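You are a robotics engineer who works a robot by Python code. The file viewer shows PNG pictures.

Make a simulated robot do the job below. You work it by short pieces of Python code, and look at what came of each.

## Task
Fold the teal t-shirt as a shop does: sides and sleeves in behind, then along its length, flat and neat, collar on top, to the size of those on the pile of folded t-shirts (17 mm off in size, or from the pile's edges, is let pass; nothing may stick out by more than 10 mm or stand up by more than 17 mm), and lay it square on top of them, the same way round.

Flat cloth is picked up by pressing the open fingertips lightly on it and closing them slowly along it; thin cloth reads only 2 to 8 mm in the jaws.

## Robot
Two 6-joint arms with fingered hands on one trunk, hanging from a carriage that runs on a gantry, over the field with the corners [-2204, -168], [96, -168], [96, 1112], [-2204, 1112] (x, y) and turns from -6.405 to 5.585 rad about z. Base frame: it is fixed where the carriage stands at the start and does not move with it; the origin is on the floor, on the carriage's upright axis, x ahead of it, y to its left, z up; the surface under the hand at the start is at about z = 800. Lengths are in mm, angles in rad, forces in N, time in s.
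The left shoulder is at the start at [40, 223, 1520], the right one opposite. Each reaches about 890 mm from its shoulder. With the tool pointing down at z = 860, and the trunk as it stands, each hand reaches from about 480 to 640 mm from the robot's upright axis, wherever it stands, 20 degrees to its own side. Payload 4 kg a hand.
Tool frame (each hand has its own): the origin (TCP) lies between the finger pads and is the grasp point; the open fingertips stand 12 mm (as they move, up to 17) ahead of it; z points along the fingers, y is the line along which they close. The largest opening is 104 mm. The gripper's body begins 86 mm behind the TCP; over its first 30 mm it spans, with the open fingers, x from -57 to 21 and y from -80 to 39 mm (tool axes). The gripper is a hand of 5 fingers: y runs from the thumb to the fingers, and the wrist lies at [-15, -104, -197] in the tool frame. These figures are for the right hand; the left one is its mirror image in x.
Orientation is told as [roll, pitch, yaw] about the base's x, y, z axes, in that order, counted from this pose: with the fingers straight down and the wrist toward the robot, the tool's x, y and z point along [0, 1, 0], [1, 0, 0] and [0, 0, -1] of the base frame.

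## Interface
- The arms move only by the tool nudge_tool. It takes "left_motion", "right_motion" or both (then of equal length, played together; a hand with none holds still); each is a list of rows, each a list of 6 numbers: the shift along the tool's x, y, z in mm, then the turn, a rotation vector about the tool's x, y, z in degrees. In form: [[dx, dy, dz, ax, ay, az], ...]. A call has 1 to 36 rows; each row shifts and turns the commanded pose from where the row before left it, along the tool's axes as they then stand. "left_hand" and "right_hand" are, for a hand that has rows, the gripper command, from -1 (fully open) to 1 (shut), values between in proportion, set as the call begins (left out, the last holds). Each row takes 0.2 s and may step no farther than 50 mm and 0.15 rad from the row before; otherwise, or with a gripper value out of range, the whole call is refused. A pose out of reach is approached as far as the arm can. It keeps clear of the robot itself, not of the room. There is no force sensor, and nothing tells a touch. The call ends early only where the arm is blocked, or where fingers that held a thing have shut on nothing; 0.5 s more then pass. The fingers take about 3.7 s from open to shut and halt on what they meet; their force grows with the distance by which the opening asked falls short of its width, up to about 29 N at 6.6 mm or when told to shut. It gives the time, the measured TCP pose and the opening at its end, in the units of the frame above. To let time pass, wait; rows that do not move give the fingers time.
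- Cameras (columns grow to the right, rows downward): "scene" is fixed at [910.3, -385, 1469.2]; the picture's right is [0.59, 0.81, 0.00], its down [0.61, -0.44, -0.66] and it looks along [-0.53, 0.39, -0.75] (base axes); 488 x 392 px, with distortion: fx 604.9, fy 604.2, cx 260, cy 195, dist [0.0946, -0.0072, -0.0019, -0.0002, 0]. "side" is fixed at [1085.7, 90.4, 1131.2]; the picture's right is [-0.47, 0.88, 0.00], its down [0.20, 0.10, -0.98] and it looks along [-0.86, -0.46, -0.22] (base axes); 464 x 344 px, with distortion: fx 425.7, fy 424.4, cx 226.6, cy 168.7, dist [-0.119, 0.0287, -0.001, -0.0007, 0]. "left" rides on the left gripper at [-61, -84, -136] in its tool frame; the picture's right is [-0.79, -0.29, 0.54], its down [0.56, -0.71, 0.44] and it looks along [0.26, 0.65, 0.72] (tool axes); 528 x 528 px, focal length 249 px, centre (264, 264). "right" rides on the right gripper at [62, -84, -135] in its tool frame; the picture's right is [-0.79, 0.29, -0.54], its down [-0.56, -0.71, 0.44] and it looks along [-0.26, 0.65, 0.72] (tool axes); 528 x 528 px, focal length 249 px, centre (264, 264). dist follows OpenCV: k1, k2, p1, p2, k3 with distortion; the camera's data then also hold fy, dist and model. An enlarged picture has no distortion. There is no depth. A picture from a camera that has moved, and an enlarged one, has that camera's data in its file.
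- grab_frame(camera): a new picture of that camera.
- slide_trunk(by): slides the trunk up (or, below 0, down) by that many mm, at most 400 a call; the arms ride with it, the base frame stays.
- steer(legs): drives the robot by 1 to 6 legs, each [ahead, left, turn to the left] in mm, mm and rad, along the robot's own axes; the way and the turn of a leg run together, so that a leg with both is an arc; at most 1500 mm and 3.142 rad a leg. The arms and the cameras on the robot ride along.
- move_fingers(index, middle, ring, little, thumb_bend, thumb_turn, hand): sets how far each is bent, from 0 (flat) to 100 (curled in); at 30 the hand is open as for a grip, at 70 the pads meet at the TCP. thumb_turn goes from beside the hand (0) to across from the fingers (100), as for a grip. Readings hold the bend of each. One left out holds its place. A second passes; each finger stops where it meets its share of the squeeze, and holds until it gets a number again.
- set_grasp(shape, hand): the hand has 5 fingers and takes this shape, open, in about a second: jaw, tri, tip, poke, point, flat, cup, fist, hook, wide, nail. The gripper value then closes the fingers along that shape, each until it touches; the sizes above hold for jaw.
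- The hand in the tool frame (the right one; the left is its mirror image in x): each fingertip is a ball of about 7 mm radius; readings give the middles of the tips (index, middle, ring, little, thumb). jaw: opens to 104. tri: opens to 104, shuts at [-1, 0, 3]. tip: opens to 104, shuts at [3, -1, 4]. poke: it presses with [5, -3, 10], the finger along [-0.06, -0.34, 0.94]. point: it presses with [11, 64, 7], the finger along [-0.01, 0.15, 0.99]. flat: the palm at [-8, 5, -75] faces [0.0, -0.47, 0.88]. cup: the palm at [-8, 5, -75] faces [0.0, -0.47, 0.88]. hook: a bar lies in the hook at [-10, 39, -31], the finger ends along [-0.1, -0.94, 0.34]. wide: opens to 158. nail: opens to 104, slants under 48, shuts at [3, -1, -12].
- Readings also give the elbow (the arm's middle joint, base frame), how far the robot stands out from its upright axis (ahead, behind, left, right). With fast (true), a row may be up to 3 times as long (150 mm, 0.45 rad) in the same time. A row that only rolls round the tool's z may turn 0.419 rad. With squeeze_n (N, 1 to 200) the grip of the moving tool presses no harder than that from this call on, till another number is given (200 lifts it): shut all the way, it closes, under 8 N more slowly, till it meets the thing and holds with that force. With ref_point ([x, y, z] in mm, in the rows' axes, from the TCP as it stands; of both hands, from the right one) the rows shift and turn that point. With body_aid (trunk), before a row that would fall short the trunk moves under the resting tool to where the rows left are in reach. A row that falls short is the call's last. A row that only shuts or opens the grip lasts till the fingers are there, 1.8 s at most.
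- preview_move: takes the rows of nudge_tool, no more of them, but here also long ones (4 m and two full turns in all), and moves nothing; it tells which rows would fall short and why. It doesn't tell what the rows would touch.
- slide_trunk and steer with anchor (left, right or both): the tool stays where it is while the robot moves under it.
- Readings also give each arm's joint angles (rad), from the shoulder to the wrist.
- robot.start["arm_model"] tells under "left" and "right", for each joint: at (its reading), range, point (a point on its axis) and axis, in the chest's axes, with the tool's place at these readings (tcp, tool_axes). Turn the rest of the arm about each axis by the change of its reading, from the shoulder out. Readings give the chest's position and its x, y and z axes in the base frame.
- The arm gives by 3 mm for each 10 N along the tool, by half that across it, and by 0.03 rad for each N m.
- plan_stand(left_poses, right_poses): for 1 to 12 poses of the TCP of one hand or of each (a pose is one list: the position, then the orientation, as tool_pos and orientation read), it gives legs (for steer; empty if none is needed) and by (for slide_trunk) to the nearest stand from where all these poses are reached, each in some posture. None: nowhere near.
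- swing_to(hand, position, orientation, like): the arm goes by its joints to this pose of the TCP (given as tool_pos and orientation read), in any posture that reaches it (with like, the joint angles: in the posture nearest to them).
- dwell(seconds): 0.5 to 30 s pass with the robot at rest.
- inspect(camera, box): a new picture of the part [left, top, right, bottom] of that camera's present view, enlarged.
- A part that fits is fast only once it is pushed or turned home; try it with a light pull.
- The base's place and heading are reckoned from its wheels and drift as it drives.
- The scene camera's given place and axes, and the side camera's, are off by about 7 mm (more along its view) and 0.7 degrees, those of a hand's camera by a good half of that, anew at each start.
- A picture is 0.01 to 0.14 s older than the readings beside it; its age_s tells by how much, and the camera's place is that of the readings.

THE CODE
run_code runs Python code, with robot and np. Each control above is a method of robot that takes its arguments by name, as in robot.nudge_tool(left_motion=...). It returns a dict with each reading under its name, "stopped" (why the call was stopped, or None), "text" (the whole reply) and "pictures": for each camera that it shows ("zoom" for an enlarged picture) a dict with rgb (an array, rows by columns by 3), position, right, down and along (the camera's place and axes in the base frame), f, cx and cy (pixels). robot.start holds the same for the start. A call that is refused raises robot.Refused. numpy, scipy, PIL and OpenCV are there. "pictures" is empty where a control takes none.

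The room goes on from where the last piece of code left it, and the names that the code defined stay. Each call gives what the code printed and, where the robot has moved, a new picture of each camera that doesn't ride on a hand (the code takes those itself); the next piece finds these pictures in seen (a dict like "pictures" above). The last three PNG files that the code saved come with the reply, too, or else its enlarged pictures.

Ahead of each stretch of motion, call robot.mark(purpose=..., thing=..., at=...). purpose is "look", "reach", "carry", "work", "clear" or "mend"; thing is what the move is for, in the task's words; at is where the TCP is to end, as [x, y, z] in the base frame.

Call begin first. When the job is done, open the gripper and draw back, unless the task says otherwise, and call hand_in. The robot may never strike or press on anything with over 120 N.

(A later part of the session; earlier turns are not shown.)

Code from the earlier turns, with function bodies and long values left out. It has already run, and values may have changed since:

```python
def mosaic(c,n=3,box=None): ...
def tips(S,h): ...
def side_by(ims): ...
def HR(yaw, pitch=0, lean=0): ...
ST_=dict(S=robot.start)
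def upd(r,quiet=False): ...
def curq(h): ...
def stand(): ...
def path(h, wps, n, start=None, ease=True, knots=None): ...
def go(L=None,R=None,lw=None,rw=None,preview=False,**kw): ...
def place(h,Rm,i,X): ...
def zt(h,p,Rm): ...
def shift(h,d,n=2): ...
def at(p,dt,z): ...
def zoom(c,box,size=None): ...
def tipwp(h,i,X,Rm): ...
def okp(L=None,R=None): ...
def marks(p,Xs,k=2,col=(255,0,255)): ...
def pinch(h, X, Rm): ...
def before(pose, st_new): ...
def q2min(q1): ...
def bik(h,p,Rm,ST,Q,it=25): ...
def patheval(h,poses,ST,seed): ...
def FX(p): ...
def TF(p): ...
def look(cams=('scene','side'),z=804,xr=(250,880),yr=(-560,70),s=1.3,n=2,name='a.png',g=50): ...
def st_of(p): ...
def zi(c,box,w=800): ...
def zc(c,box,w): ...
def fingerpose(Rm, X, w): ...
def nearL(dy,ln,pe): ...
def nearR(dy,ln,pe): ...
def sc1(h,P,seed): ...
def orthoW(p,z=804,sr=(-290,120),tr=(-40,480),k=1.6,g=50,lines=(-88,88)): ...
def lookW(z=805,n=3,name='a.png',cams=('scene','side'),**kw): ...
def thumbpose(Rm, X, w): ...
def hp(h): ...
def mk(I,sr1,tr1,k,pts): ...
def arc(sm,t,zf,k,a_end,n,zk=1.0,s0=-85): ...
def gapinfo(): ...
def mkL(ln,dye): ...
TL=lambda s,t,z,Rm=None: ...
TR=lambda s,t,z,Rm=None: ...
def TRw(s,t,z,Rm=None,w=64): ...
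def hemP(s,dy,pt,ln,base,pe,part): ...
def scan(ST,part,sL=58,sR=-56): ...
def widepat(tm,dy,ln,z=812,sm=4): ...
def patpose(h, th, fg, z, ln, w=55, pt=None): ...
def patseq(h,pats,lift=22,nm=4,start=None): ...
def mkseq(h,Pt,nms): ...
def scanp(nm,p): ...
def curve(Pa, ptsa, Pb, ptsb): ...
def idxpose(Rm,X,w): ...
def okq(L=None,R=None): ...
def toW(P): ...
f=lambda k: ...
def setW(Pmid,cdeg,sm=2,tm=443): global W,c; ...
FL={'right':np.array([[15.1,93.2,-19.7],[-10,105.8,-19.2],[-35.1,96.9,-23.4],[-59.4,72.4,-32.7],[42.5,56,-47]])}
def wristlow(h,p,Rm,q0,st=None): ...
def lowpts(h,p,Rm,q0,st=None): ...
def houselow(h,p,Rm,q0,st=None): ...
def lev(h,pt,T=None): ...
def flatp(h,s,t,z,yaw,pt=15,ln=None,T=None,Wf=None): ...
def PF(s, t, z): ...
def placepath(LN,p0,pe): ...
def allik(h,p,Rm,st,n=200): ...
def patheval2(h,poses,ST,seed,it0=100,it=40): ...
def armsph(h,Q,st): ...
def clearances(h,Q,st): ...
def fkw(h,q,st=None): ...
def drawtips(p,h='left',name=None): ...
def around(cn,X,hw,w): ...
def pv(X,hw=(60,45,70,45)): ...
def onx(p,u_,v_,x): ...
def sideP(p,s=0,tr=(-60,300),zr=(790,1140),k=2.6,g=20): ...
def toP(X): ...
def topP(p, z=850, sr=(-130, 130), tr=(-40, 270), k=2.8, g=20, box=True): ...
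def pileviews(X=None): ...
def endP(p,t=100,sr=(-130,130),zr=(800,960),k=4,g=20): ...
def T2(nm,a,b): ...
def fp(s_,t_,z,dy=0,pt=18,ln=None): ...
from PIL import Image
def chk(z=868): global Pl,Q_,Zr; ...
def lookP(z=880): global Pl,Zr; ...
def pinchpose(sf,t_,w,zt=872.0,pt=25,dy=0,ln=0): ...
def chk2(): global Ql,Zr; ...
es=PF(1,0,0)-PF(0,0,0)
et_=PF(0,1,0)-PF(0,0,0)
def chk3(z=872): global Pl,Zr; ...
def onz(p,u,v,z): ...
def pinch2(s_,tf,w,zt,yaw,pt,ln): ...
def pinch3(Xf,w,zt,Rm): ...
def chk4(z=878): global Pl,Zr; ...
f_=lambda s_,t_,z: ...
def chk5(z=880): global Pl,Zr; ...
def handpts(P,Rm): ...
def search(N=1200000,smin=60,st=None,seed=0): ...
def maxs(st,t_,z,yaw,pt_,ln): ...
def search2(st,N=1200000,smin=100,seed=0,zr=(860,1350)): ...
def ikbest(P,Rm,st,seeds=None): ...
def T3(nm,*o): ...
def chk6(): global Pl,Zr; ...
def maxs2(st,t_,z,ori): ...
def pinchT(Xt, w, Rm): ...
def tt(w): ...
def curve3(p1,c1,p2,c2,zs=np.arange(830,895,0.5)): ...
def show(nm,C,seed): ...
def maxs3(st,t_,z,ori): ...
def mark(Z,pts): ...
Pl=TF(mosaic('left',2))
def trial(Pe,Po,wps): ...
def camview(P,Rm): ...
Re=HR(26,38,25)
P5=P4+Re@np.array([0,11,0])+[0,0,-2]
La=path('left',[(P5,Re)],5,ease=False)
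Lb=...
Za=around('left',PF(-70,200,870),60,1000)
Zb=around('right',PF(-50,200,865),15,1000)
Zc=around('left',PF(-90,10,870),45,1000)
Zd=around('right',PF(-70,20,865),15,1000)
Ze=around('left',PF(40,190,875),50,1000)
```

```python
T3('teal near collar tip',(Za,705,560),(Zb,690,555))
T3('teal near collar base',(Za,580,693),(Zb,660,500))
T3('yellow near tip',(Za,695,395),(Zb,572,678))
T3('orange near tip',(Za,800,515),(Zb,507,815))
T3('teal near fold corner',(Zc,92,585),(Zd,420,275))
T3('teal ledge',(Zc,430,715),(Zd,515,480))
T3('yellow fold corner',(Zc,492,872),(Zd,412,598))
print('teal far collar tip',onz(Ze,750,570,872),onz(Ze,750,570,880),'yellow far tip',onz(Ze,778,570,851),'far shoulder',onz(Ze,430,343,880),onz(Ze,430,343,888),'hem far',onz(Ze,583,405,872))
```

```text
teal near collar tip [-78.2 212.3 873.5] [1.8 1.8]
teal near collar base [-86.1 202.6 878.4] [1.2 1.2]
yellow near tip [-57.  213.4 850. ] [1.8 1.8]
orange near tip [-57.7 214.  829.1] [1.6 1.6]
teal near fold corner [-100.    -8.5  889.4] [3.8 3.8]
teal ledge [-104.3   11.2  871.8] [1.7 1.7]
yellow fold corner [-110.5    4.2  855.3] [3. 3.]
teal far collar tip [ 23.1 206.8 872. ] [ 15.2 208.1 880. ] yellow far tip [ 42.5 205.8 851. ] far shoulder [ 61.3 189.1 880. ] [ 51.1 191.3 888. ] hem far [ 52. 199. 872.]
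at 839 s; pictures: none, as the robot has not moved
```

```python
print(np.array(ST_['S']['left_fingertips'])); print(FL['left'])
print(robot.grab_frame(camera='right').get('left_fingertips'))
```

```text
[[-14.9  93.1 -20.3]
 [  9.7  99.6 -12.1]
 [ 34.1  89.  -15.7]
 [ 57.3  66.5 -26.2]
 [-47.2  52.  -45.7]]
[[-15.   96.2 -23.6]
 [  9.9 106.2 -18.6]
 [ 35.   97.1 -23.9]
 [ 59.4  75.2 -36.3]
 [-39.5  55.8 -46.9]]
None
at 839 s; pictures: none, as the robot has not moved
```

```python
Ph=fp(62,92,925,12,23)
L=path('left',[Ph],10)
Lp=path('left',[fp(62,92,883,12,23)],8,start=Ph)
e=patheval2('left',L+Lp,[stand()],curq('left')); print(e['ok'],e['sv'].round(0),e['marg'].round(2),e['Q'][-1,0].round(2))
print(toP(handpts(*Lp[-1])).round(0))
robot.mark(purpose='work',thing="teal t-shirt: press the far half flat",at=Lp[-1][0].round(1).tolist())
if e['ok'][0] and e['sv'][0]>8 and okp(L):
    r=go(L); print(np.array(r['left_fingertips'])); print(toP(tips(r,'left')).round(1))
```

```text
[ True] [46.] [0.53] [ 0.18  0.94  1.02 -0.13 -1.19  1.59]
[[  56.  118.  885.]
 [  62.   92.  883.]
 [  47.   69.  883.]
 [  18.   50.  885.]
 [  15.  151.  892.]
 [ -24.  121.  825.]
 [-142.  201.  920.]
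 [-198.  133.  965.]
 [-105.  125.  910.]]
t 841.8 stopped None base [96.5, -160.9, -1.291] chest [96.4, -164.2, 1170.6] hd -73.81
  left [1021.9, -273.2, 867.6] [ -3.  -23.1  24.3] w 96.0 q [ 0.13  1.03  1.14 -0.03 -1.28  1.57]
  right [90.6, -278.7, 860.9] [ 10.8 -35.9 -10.7] w 96.0 q [-1.06  0.24  2.46 -1.68  1.04  1.68]
   left meas-cmd [-0.1  0.7  0.7] [ 0.1 -0.1  0. ] tips [[1097.8, -253.4, 929.1], [1099.5, -225.9, 926.0], [1080.5, -207.1, 925.4], [1066.7, -294.8, 934.2]]
[[-14.5  95.2 -25.5]
 [ 10.2 105.9 -18.9]
 [ 35.   96.8 -23.4]
 [ 58.8  74.8 -36.6]
 [-40.6  55.5 -46.7]]
[[ 53.9 117.6 929.1]
 [ 61.5  91.1 926. ]
 [ 46.9  68.6 925.4]
 [ 17.5  49.9 927.7]
 [ 14.8 151.4 934.2]]
at 842 s; pictures: scene, side
```

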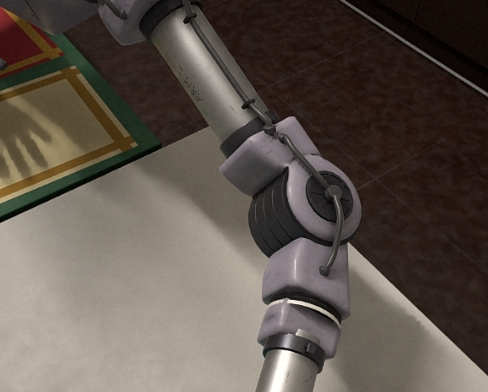

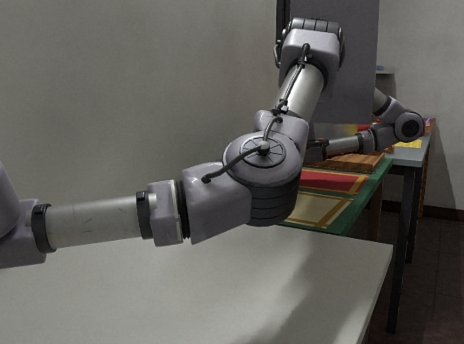

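```python
if okp(Lp):
    r=go(Lp); print((np.array(r['left_fingertips'])-FL['left']).round(1)); print(toP(tips(r,'left')).round(1))
    Zr=around('right',PF(0,110,870),40,1500); sideP(Zr,tr=(-50,270),zr=(790,960),k=4).save('n1.png')
```

```text
t 843.7 stopped None base [96.5, -160.9, -1.291] chest [96.5, -164.1, 1170.6] hd -73.81
  left [1022.2, -273.3, 826.2] [ -2.9 -23.2  24.2] w 96.0 q [ 0.18  0.94  1.02 -0.13 -1.19  1.59]
  right [90.7, -278.5, 860.9] [ 10.8 -35.9 -10.7] w 96.0 q [-1.06  0.24  2.46 -1.68  1.04  1.68]
   left meas-cmd [0.2 0.6 1.3] [ 0.1 -0.2 -0.1] tips [[1098.0, -253.7, 887.8], [1099.5, -226.9, 885.3], [1081.5, -206.4, 885.0], [1066.9, -295.1, 892.8]]
[[ 0.5 -1.  -1.9]
 [-0.2 -0.6 -0.9]
 [ 0.6  1.   0.1]
 [-0.6 -0.4 -0.3]
 [-1.1 -0.3  0.2]]
[[ 54.1 118.  887.8]
 [ 61.3  92.  885.3]
 [ 48.1  68.2 885. ]
 [ 17.7  50.2 886.5]
 [ 14.9 151.7 892.8]]
at 844 s; pictures: scene, side, n1.png
```

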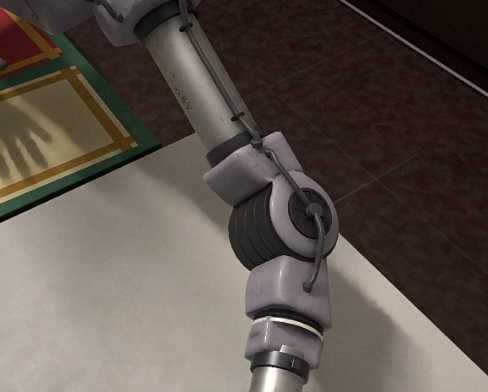

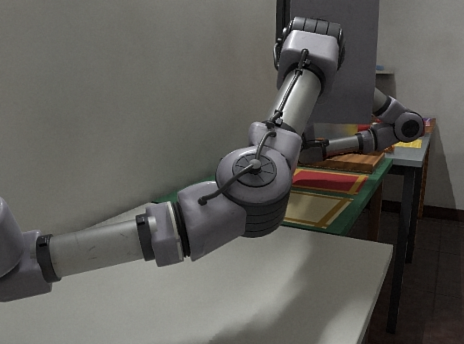

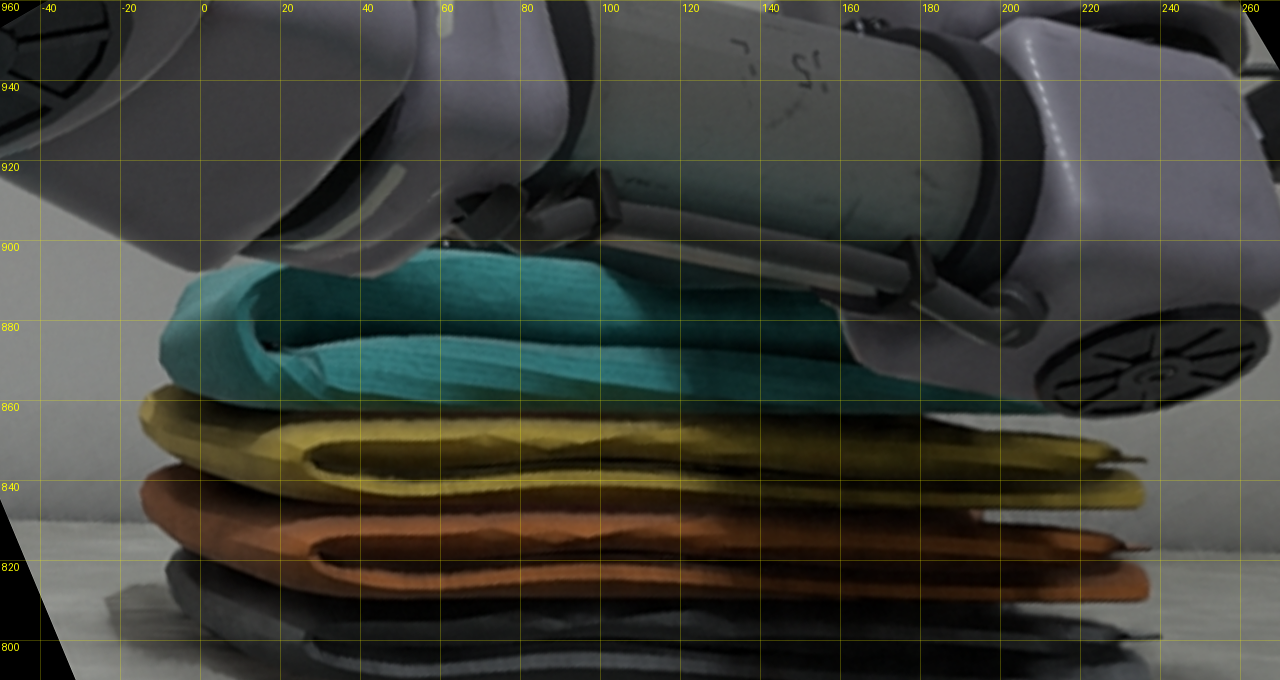

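```python
print(r['left_elbow'] if 'left_elbow' in r else [k for k in r if 'elbow' in k])
Pp=fp(62,92,877.5,12,23)
L=path('left',[Pp],3)+[Pp]*12
r=go(L); print((np.array(r['left_fingertips'])-FL['left']).round(1)); print(toP(tips(r,'left')).round(1))
```

```text
[607.0, -125.0, 977.0]
t 847.2 stopped None base [96.5, -160.9, -1.291] chest [96.8, -164.0, 1170.6] hd -73.81
  left [1022.3, -273.4, 821.3] [ -2.8 -23.4  24.1] w 0.0 q [ 0.18  0.93  1.01 -0.15 -1.18  1.59]
  right [91.1, -278.4, 860.9] [ 10.8 -36.  -10.7] w 96.0 q [-1.06  0.24  2.46 -1.68  1.04  1.68]
   left meas-cmd [0.3 0.5 1.9] [ 0.3 -0.3 -0.1] tips [[1098.0, -254.0, 883.1], [1100.7, -226.0, 882.1], [1080.2, -207.9, 881.1], [1066.8, -295.4, 888.0]]
[[ 0.5 -1.  -1.9]
 [ 0.3  1.4 -1.7]
 [-0.1 -0.3 -1.1]
 [-0.6 -0.4 -0.3]
 [-1.1 -0.3  0.2]]
[[ 54.  118.2 883.1]
 [ 62.7  91.5 882.1]
 [ 46.5  69.4 881.1]
 [ 17.7  50.5 881.9]
 [ 14.8 152.  888. ]]
at 847 s; pictures: scene, side
```

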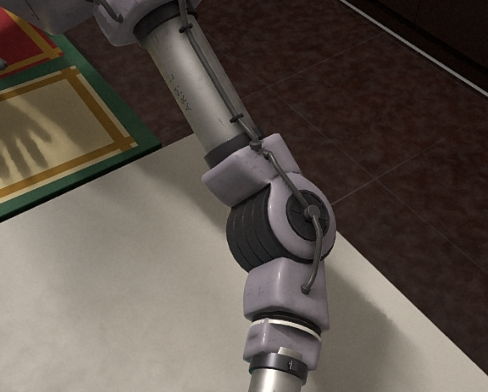

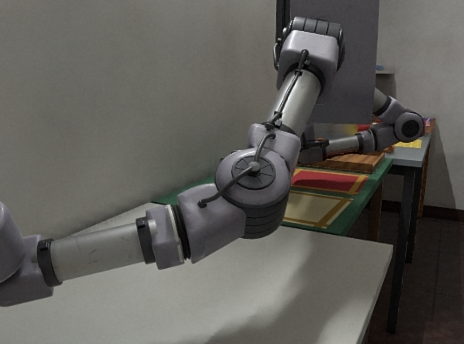

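```python
Ph=fp(50,125,950,12,23)
L=path('left',[fp(62,92,905,12,23),Ph],9)
robot.mark(purpose='work',thing="teal t-shirt: press flat",at=Ph[0].round(1).tolist())
if okp(L):
    r=go(L); lookP(888)
```

```text
t 849.4 stopped None base [96.5, -160.9, -1.291] chest [96.3, -164.2, 1170.6] hd -73.81
  left [1016.6, -308.8, 892.7] [ -3.  -23.   24.3] w 96.0 q [ 0.31  0.96  1.11 -0.13 -1.34  1.46]
  right [90.5, -278.7, 861.0] [ 10.8 -35.9 -10.7] w 96.0 q [-1.06  0.24  2.46 -1.68  1.04  1.68]
   left meas-cmd [-0.7 -0.1  0.8] [0. 0. 0.] tips [[1092.9, -288.7, 953.0], [1093.6, -261.5, 951.9], [1074.7, -242.9, 951.8], [1061.5, -330.3, 959.2]]
[-158.041  233.224  991.674]
at 849 s; pictures: scene, side, n1.png, n2.png
```

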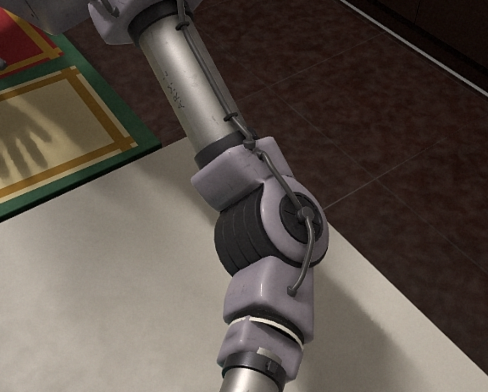

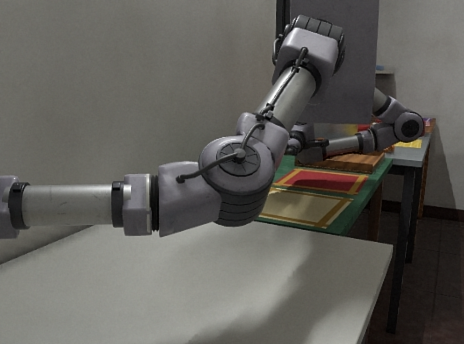

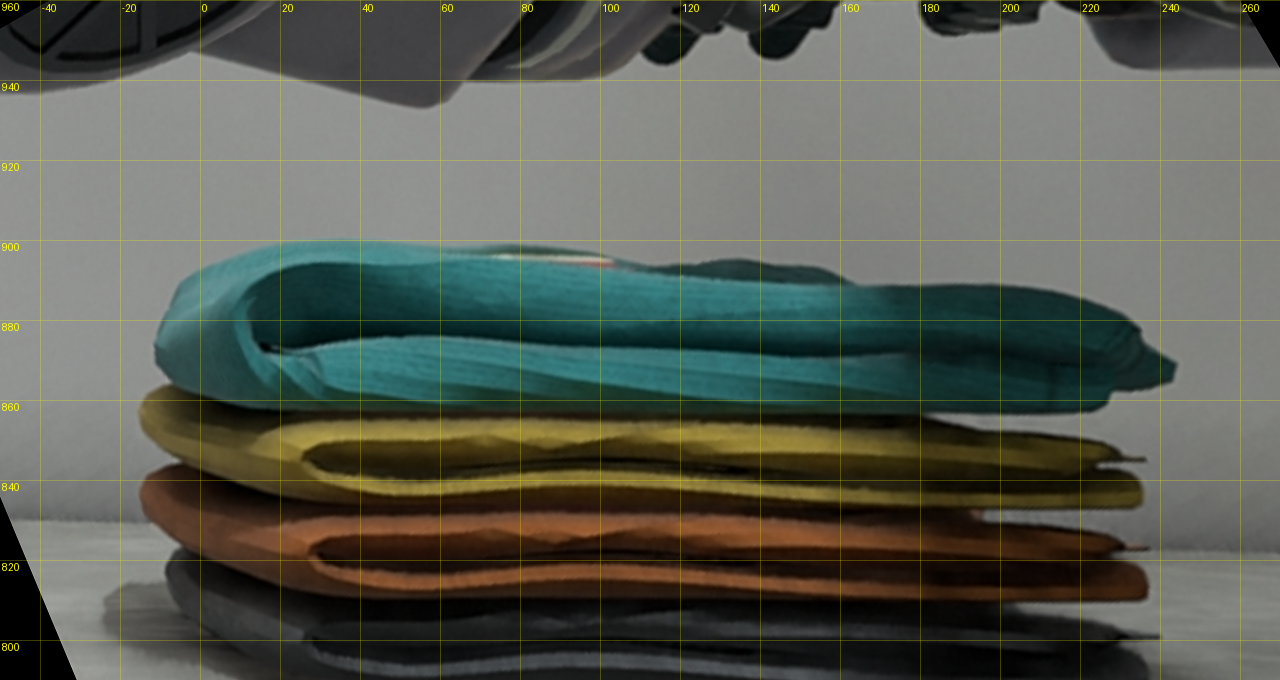

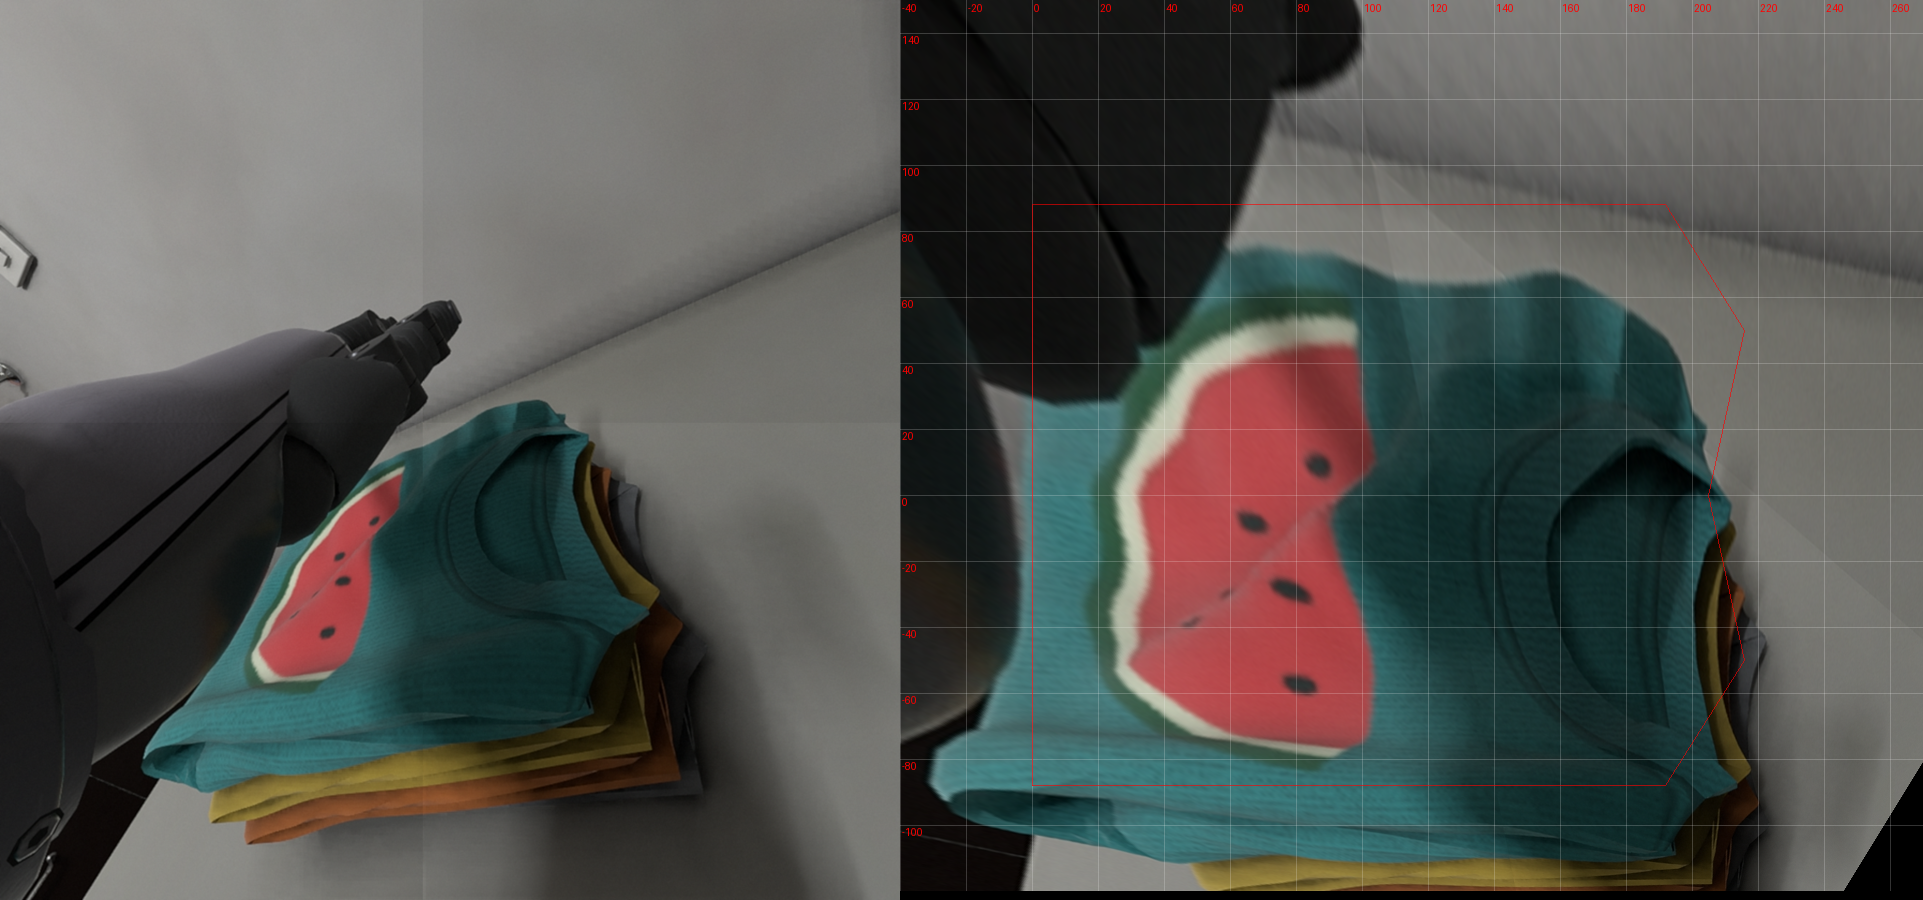

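```python
Zg=around('left',PF(30,190,878),50,1000)
side_by([Image.fromarray(np.clip(Ze['rgb']*1.7,0,255).astype(np.uint8)),Image.fromarray(np.clip(Zg['rgb']*1.5,0,255).astype(np.uint8))]).save('n1.png')
for yaw,pt,ln in ((12,25,0),(25,25,0),(25,25,-15),(25,30,10),(0,25,10),(-10,25,20),(-20,25,25),(-35,20,35),(-50,15,42),(12,35,-10),(0,35,0),(-15,35,10)):
    Rm=HR(yaw,pt,ln); o=[]
    for P in (PF(15,178,895),PF(40,180,895)):
        q,sc,sv=ikbest(P,Rm,stand()); o.append((round(float(sc),1),round(float(sv)),q.round(2).tolist()))
    print(yaw,pt,ln,o,toP(handpts(PF(15,178,895),Rm))[[-3,-1]].round(0).tolist())
```

```text
12 25 0 [(1.6, 48, [0.53, 0.92, 0.78, -0.22, -0.98, 1.23]), (0.9, 28, [0.75, 0.89, 0.48, -0.37, -0.8, 1.2])] [[-119.0, 238.0, 983.0], [-68.0, 170.0, 978.0]]
25 25 0 [(0.9, 26, [0.84, 0.82, 0.42, -0.55, -1.01, 1.38]), (-113.6, 1, [1.24, 0.84, 0.03, -1.01, -0.73, 1.64])] [[-102.0, 267.0, 983.0], [-67.0, 188.0, 978.0]]
25 25 -15 [(1.7, 52, [0.42, 0.94, 0.86, -0.21, -0.99, 1.56]), (1.3, 38, [0.62, 0.91, 0.6, -0.32, -0.83, 1.51])] [[-115.0, 232.0, 993.0], [-71.0, 160.0, 973.0]]
25 30 10 [(-79.2, 3, [1.27, 0.78, 0.03, -1.19, -0.88, 1.71]), (-74.2, 4, [1.43, 0.81, 0.03, -1.38, -0.75, 1.83])] [[-98.0, 289.0, 960.0], [-70.0, 209.0, 970.0]]
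0 25 10 [(1.6, 49, [0.5, 0.93, 0.8, -0.2, -0.93, 1.03]), (1.0, 30, [0.73, 0.89, 0.5, -0.34, -0.76, 0.98])] [[-128.0, 232.0, 971.0], [-68.0, 171.0, 978.0]]
-10 25 20 [(1.7, 50, [0.49, 0.92, 0.8, -0.25, -0.9, 0.89]), (1.1, 32, [0.7, 0.89, 0.52, -0.37, -0.73, 0.85])] [[-137.0, 228.0, 956.0], [-71.0, 175.0, 974.0]]
-20 25 25 [(1.8, 54, [0.37, 0.97, 0.89, -0.17, -0.83, 0.8]), (1.4, 42, [0.56, 0.93, 0.65, -0.26, -0.69, 0.73])] [[-144.0, 211.0, 948.0], [-73.0, 169.0, 972.0]]
-35 20 35 [(1.8, 54, [0.3, 1.01, 0.95, -0.06, -0.75, 0.55]), (1.5, 46, [0.49, 0.96, 0.73, -0.11, -0.63, 0.43])] [[-150.0, 188.0, 938.0], [-74.0, 165.0, 970.0]]
-50 15 42 [(1.5, 46, [0.16, 1.08, 1.02, 0.1, -0.63, 0.33]), (1.5, 44, [0.36, 1.02, 0.83, 0.12, -0.55, 0.13])] [[-151.0, 156.0, 931.0], [-73.0, 155.0, 969.0]]
12 35 -10 [(2.0, 59, [0.21, 0.99, 0.94, -0.32, -0.83, 1.63]), (1.7, 50, [0.38, 0.96, 0.74, -0.4, -0.69, 1.58])] [[-137.0, 214.0, 965.0], [-79.0, 151.0, 960.0]]
0 35 0 [(1.9, 58, [0.18, 1.02, 0.96, -0.26, -0.77, 1.46]), (1.7, 52, [0.36, 0.98, 0.76, -0.33, -0.64, 1.38])] [[-141.0, 206.0, 958.0], [-77.0, 150.0, 962.0]]
-15 35 10 [(1.7, 52, [0.09, 1.07, 0.99, -0.22, -0.65, 1.33]), (1.6, 49, [0.27, 1.02, 0.8, -0.27, -0.53, 1.22])] [[-147.0, 188.0, 948.0], [-75.0, 144.0, 962.0]]
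at 849 s; pictures: n1.png
```

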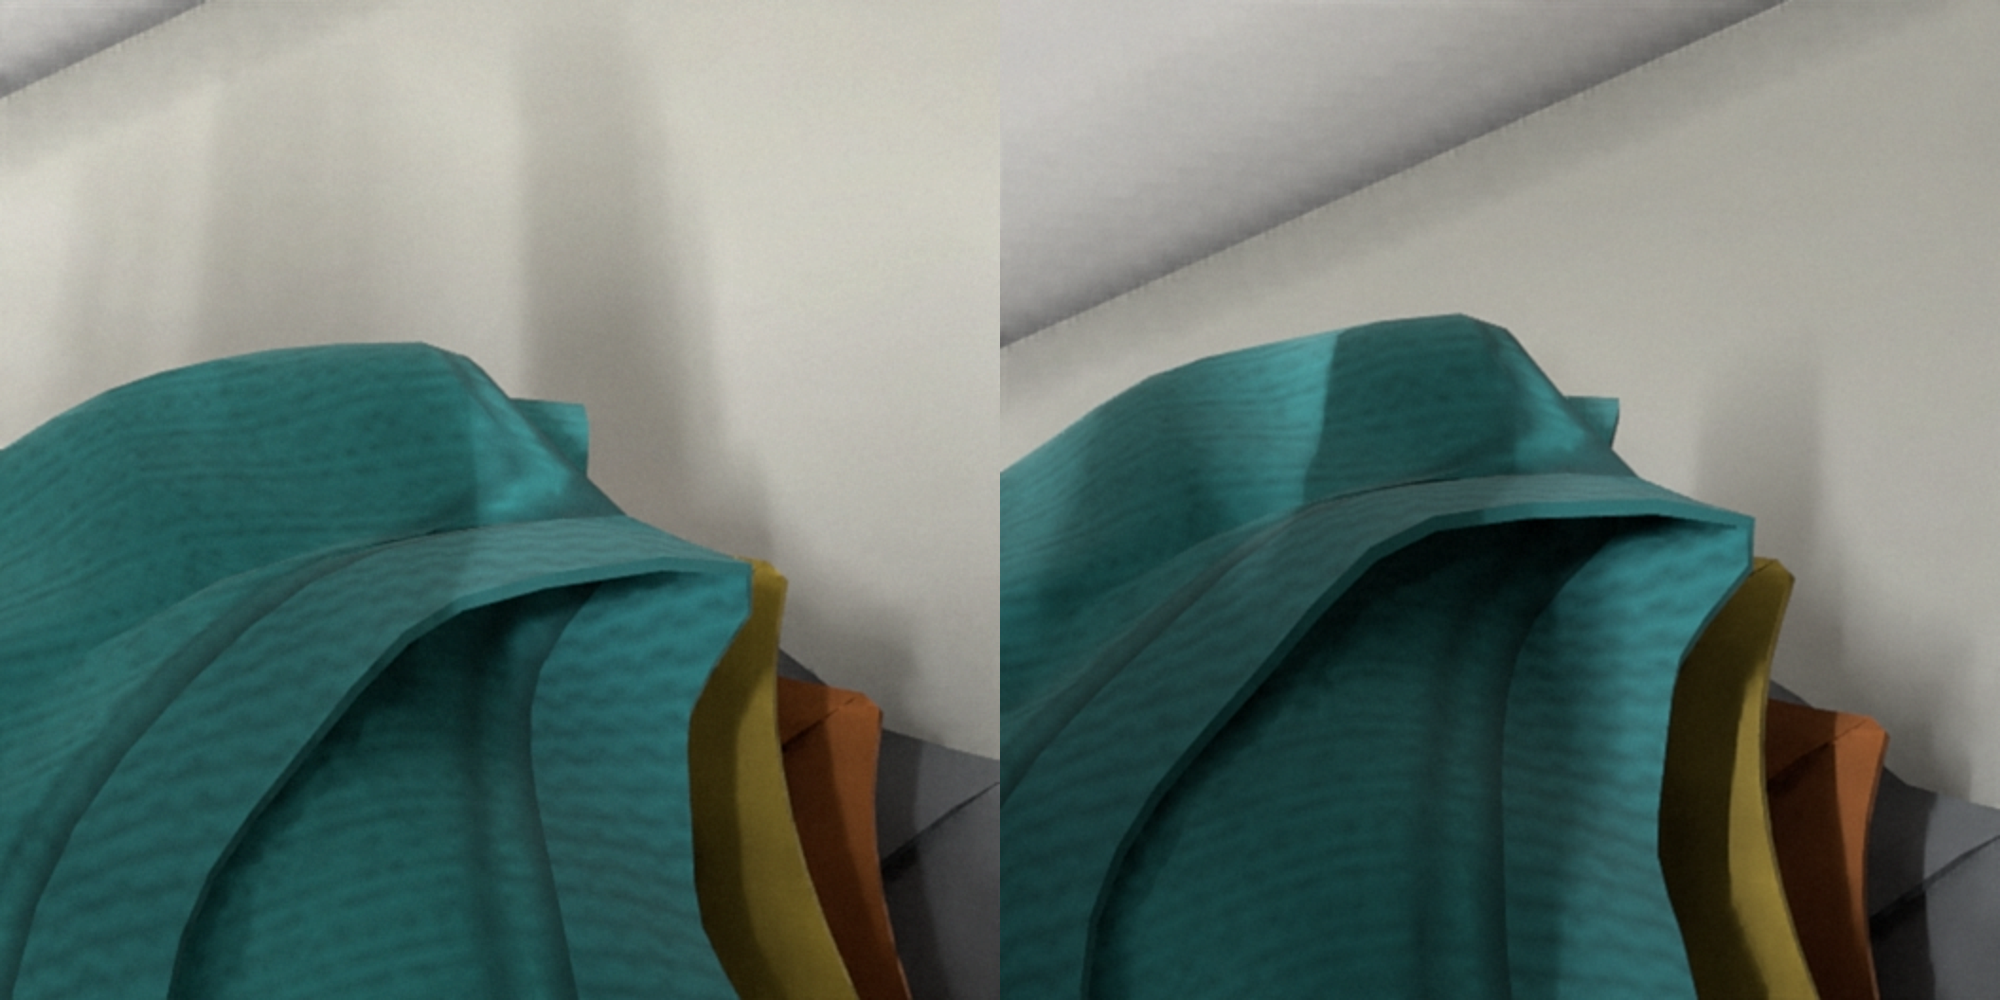

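```python
T3('collar tip',(Ze,750,567),(Zg,752,518))
T3('lip a',(Ze,665,560),(Zg,660,502))
T3('lip b',(Ze,453,602),(Zg,433,518))
T3('lip c',(Ze,400,635),(Zg,370,548))
T3('lip d',(Ze,250,815),(Zg,195,752))
T3('shoulder top',(Ze,425,343),(Zg,462,315))
T3('shoulder 2',(Ze,470,360),(Zg,508,330))
T3('hem tip',(Ze,583,405),(Zg,618,400))
T3('back band',(Ze,692,712),(Zg,680,662))
T3('yellow tip',(Ze,786,578),(Zg,793,577))
T3('collar base',(Ze,628,517),(Zg,635,478))
```

```text
collar tip [ 27.8 207.  867.6] [0.7 0.7]
lip a [ 26.4 201.6 874. ] [0.5 0.5]
lip b [ 19.2 186.6 886.8] [0.4 0.4]
lip c [ 16.2 181.8 888.6] [0.2 0.2]
lip d [ 10.1 161.6 881.9] [0.6 0.6]
shoulder top [ 59.1 189.7 882. ] [0.4 0.4]
shoulder 2 [ 56.6 192.9 879.6] [0.6 0.6]
hem tip [ 59.3 198.  865.7] [0.3 0.3]
back band [ 18.6 197.1 863.6] [0.6 0.6]
yellow tip [ 41.5 206.2 850.6] [0. 0.]
collar base [ 36.4 199.3 871. ] [0.4 0.4]
at 849 s; pictures: none, as the robot has not moved
```

```python
Rk=HR(12,30,-3); w0=26
Pg,_=pinchT((20,181,878),w0,Rk)
print(toP(Pg).round(1),toP(Pg+tt(w0)@Rk.T)[[0,1,3]].round(1).tolist(),toP(Pg+Rk@[0,-8,0]+tt(0)@Rk.T)[[0,1,3]].round(1).tolist())
Ph=(Pg-38*es+[0,0,68],Rk); P1=(Pg-22*es+[0,0,14],Rk)
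L=path('left',[Ph],9); L1=path('left',[(Ph[0]+4*es+[0,0,-10],Rk),P1],12,start=Ph,knots=[0,0.5,1])
e=patheval2('left',L+L1+path('left',[(Pg,Rk),(Pg+18*es,Rk)],6,start=P1),[stand()],curq('left')); print(e['ok'],e['sv'].round(0),e['marg'].round(2),e['Q'][-1,0].round(2))
print('open tri tips',toP(Ph[0]+tt(104)@Rk.T).round(0).tolist())
robot.mark(purpose='mend',thing="teal t-shirt: collar band, to centre the collar end on the pile",at=Pg.round(1).tolist())
if e['ok'][0] and e['sv'][0]>8 and okp(L):
    r=go(L)
    r=upd(robot.set_grasp(shape='tri',hand='left'),True)
    if okp(L1):
        r=go(L1,lw=w0+1)
        X=PF(18,182,882)
        Za=around('left',X,75,1000); 
        T=tips(r,'left'); print(toP(T).round(1))
        mark(Za,{'th':PF(20,181,878),'th0':PF(2,181,878),'lip':PF(16.2,181.8,888.6)}).save('n1.png')
```

```text
[ 36.9 180.6 891.3] [[56.1, 188.2, 897.9], [56.8, 170.6, 897.9], [20.0, 181.0, 878.0]] [[38.0, 186.8, 887.4], [38.6, 170.5, 887.4], [24.3, 181.0, 880.5]]
[ True] [21.] [0.33] [ 0.76  0.89  0.36 -0.53 -0.63  1.38]
open tri tips [[52.0, 192.0, 986.0], [53.0, 171.0, 985.0], [51.0, 149.0, 988.0], [-52.0, 181.0, 926.0]]
t 851.7 stopped None base [96.5, -160.9, -1.291] chest [96.4, -164.1, 1170.6] hd -73.81
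  left [1056.8, -326.6, 959.8] [ -3.2 -30.   12.5] w 96.0 q [ 0.35  1.04  1.09 -0.13 -1.13  1.32]
  right [90.5, -278.7, 860.9] [ 10.8 -35.9 -10.7] w 96.0 q [-1.06  0.24  2.46 -1.68  1.04  1.68]
   left meas-cmd [-0.6  0.1  0.5] [-0.2 -0.1  0.4] tips [[1127.8, -324.2, 1029.2], [1134.1, -297.7, 1029.6], [1119.6, -275.6, 1028.2], [1088.0, -358.5, 1029.9]]
t 856.8 stopped None base [96.5, -160.9, -1.291] chest [96.4, -164.2, 1170.6] hd -73.81
  left [1072.8, -322.5, 905.6] [ -3.2 -30.   12.5] w 25.9 q [ 0.41  0.95  0.88 -0.26 -0.96  1.37]
  right [90.6, -278.7, 860.9] [ 10.8 -35.9 -10.7] w 96.0 q [-1.06  0.24  2.46 -1.68  1.04  1.68]
   left meas-cmd [-0.2  0.8  0.3] [-0.2 -0.1  0.4] tips [[1092.7, -325.0, 912.5], [1091.0, -309.3, 912.2], [1034.3, -301.2, 948.6], [1055.9, -326.1, 892.0]]
[[ 33.7 186.4 912.5]
 [ 35.4 170.8 912.2]
 [-18.2 150.7 948.6]
 [-23.8 134.1 950.7]
 [ -2.5 179.7 892. ]]
at 857 s; pictures: scene, side, n1.png
```

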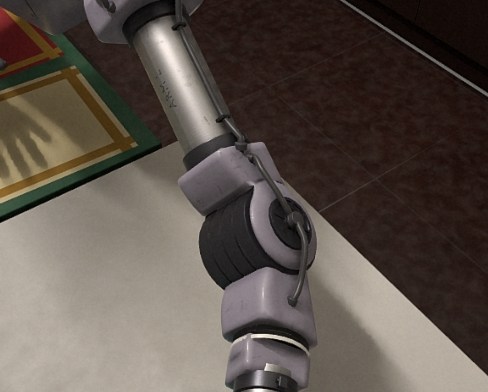

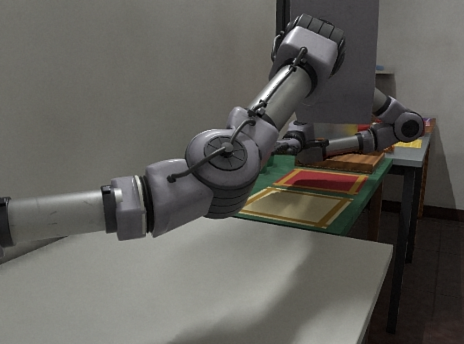

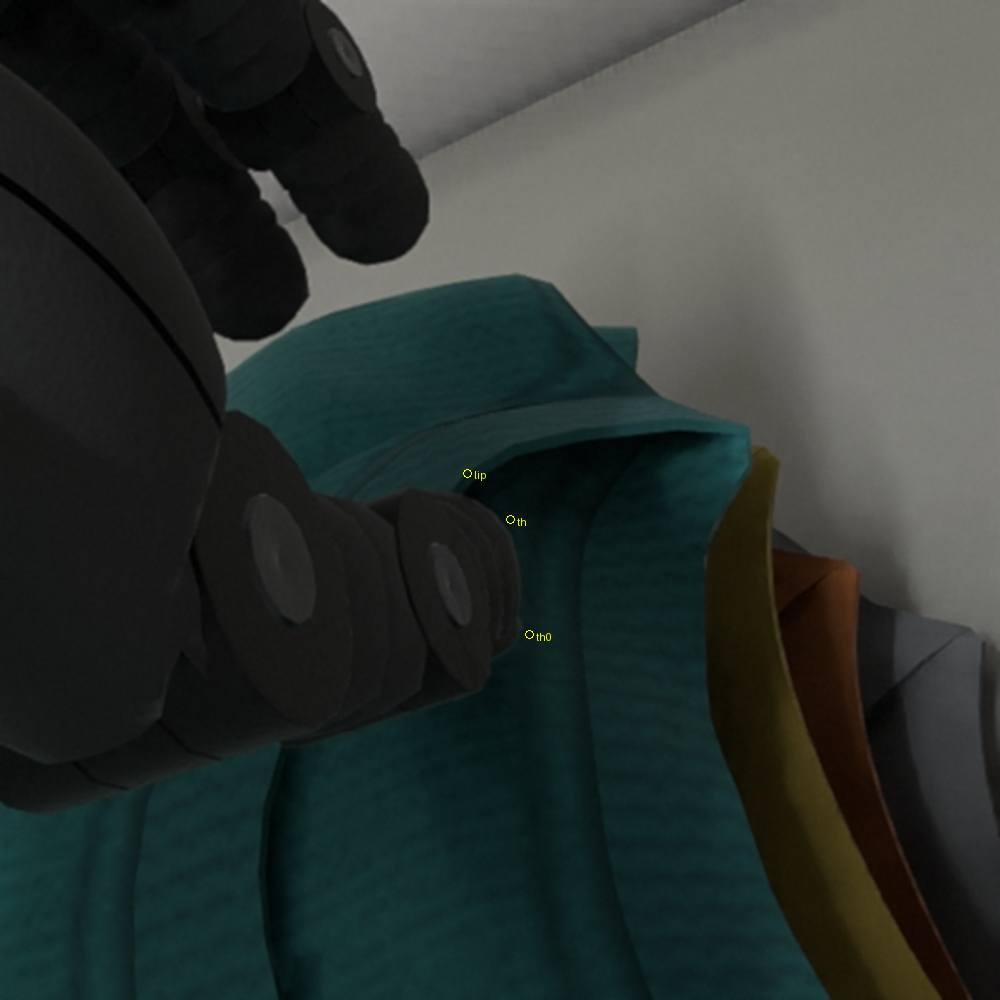

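```python
Pg,_=pinchT((20,183,877.5),w0,Rk)
L=path('left',[(Pg-18*es+[0,0,1.5],Rk),(Pg,Rk)],8)
if okp(L):
    r=go(L); Z1=around('left',X,65,900)
    P2=Pg+Rk@np.array([0,-7,0])
    Lc=path('left',[(P2,Rk)],5,ease=False)+[(P2,Rk)]*4
    r=go(Lc,lw=0); gapinfo(); Z2=around('left',X,65,900); print(toP(tips(r,'left')).round(1))
    side_by([Image.fromarray(np.clip(Z1['rgb']*1.5,0,255).astype(np.uint8)),Image.fromarray(np.clip(Z2['rgb']*1.5,0,255).astype(np.uint8))]).save('n1.png')
```

```text
t 858.7 stopped None base [96.5, -160.9, -1.291] chest [96.5, -164.1, 1170.6] hd -73.81
  left [1094.3, -320.4, 891.2] [ -3.2 -29.9  12.5] w 25.9 q [ 0.58  0.9   0.62 -0.38 -0.79  1.36]
  right [90.6, -278.6, 860.9] [ 10.8 -35.9 -10.7] w 96.0 q [-1.06  0.24  2.46 -1.68  1.04  1.68]
   left meas-cmd [-0.7  0.2  0.4] [-0.2  0.1  0.4] tips [[1114.2, -322.9, 898.1], [1112.5, -307.2, 897.7], [1055.9, -299.0, 934.3], [1077.3, -324.0, 877.6]]
t 861.0 stopped None base [96.5, -160.9, -1.291] chest [96.4, -164.0, 1170.6] hd -73.81
  left [1089.1, -320.9, 888.0] [ -3.2 -30.   12.5] w 0.0 q [ 0.54  0.9   0.67 -0.37 -0.82  1.37]
  right [90.5, -278.5, 860.9] [ 10.8 -35.9 -10.7] w 96.0 q [-1.06  0.24  2.46 -1.68  1.04  1.68]
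   left meas-cmd [0.1 0.9 0.7] [-0.2 -0.1  0.4] tips [[1094.7, -326.1, 886.2], [1091.6, -311.0, 885.5], [1047.5, -300.0, 936.9], [1086.4, -320.7, 880.1]]
left thumb-index 11.6 thumb-middle 12.3 0.0
right thumb-index 50.6 thumb-middle 74.8 96.0
[[ 35.4 188.  886.2]
 [ 35.6 172.5 885.5]
 [ -5.1 152.4 936.9]
 [-10.2 136.4 938.6]
 [ 28.5 180.9 880.1]]
at 861 s; pictures: scene, side, n1.png
```

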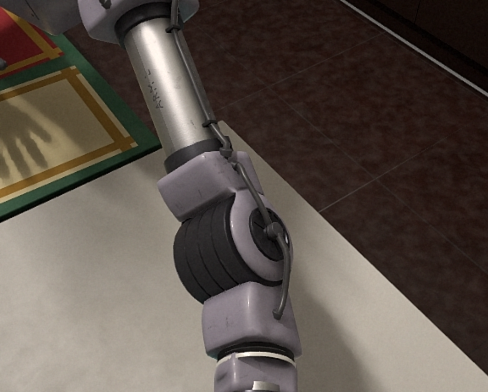

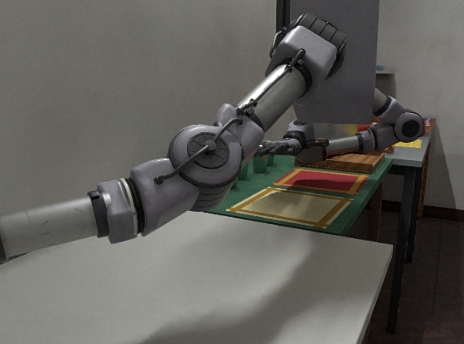

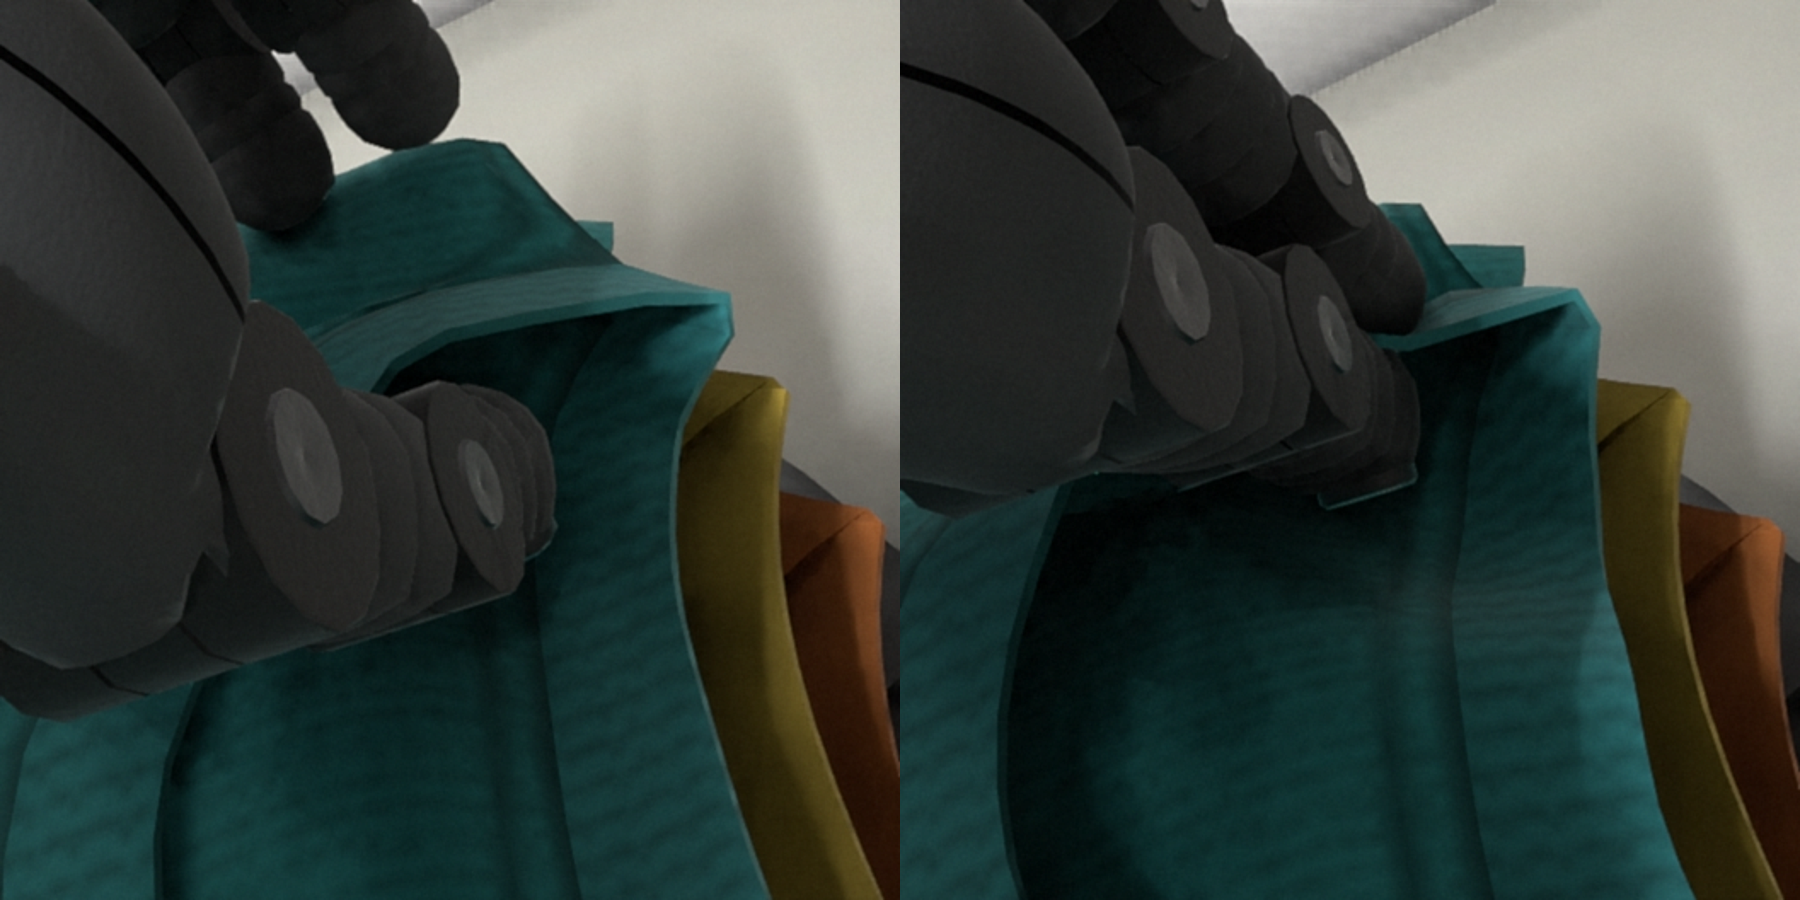

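```python
P3=P2+14*es+1*et_+[0,0,4]
robot.mark(purpose='mend',thing="teal t-shirt: centre the collar end on the pile",at=P3.round(1).tolist())
L=path('left',[(P2+3*es+[0,0,3],Rk),(P3,Rk)],6)
if okp(L):
    r=go(L); gapinfo(); Z2=around('left',PF(45,190,880),65,900); print(toP(tips(r,'left')).round(1))
    Pl=TF(mosaic('left',2))
    side_by([Image.fromarray(np.clip(Z2['rgb']*1.5,0,255).astype(np.uint8)),Image.fromarray(np.clip(Pl['rgb']*1.3,0,255).astype(np.uint8)).resize((900,900),Image.BICUBIC)]).save('n1.png')
    Zr=around('right',PF(0,110,870),40,1500); sideP(Zr,tr=(-50,270),zr=(790,960),k=4).save('n2.png')
```

```text
t 862.4 stopped None base [96.5, -160.9, -1.291] chest [96.5, -164.1, 1170.6] hd -73.81
  left [1102.1, -319.3, 892.2] [ -3.2 -30.   12.4] w 0.0 q [ 0.65  0.89  0.52 -0.44 -0.74  1.36]
  right [90.7, -278.5, 860.9] [ 10.8 -35.9 -10.7] w 96.0 q [-1.06  0.24  2.46 -1.68  1.04  1.68]
   left meas-cmd [-0.8  0.5  0.9] [-0.2 -0.1  0.3] tips [[1107.7, -324.6, 890.4], [1104.6, -309.4, 889.7], [1059.9, -297.3, 945.7], [1099.4, -319.1, 884.3]]
left thumb-index 11.6 thumb-middle 12.3 0.0
right thumb-index 50.6 thumb-middle 74.8 96.0
[[ 48.5 189.2 890.4]
 [ 48.7 173.7 889.7]
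 [  7.6 152.4 945.7]
 [  4.  136.1 946.3]
 [ 41.6 182.1 884.3]]
at 863 s; pictures: scene, side, n1.png, n2.png
```

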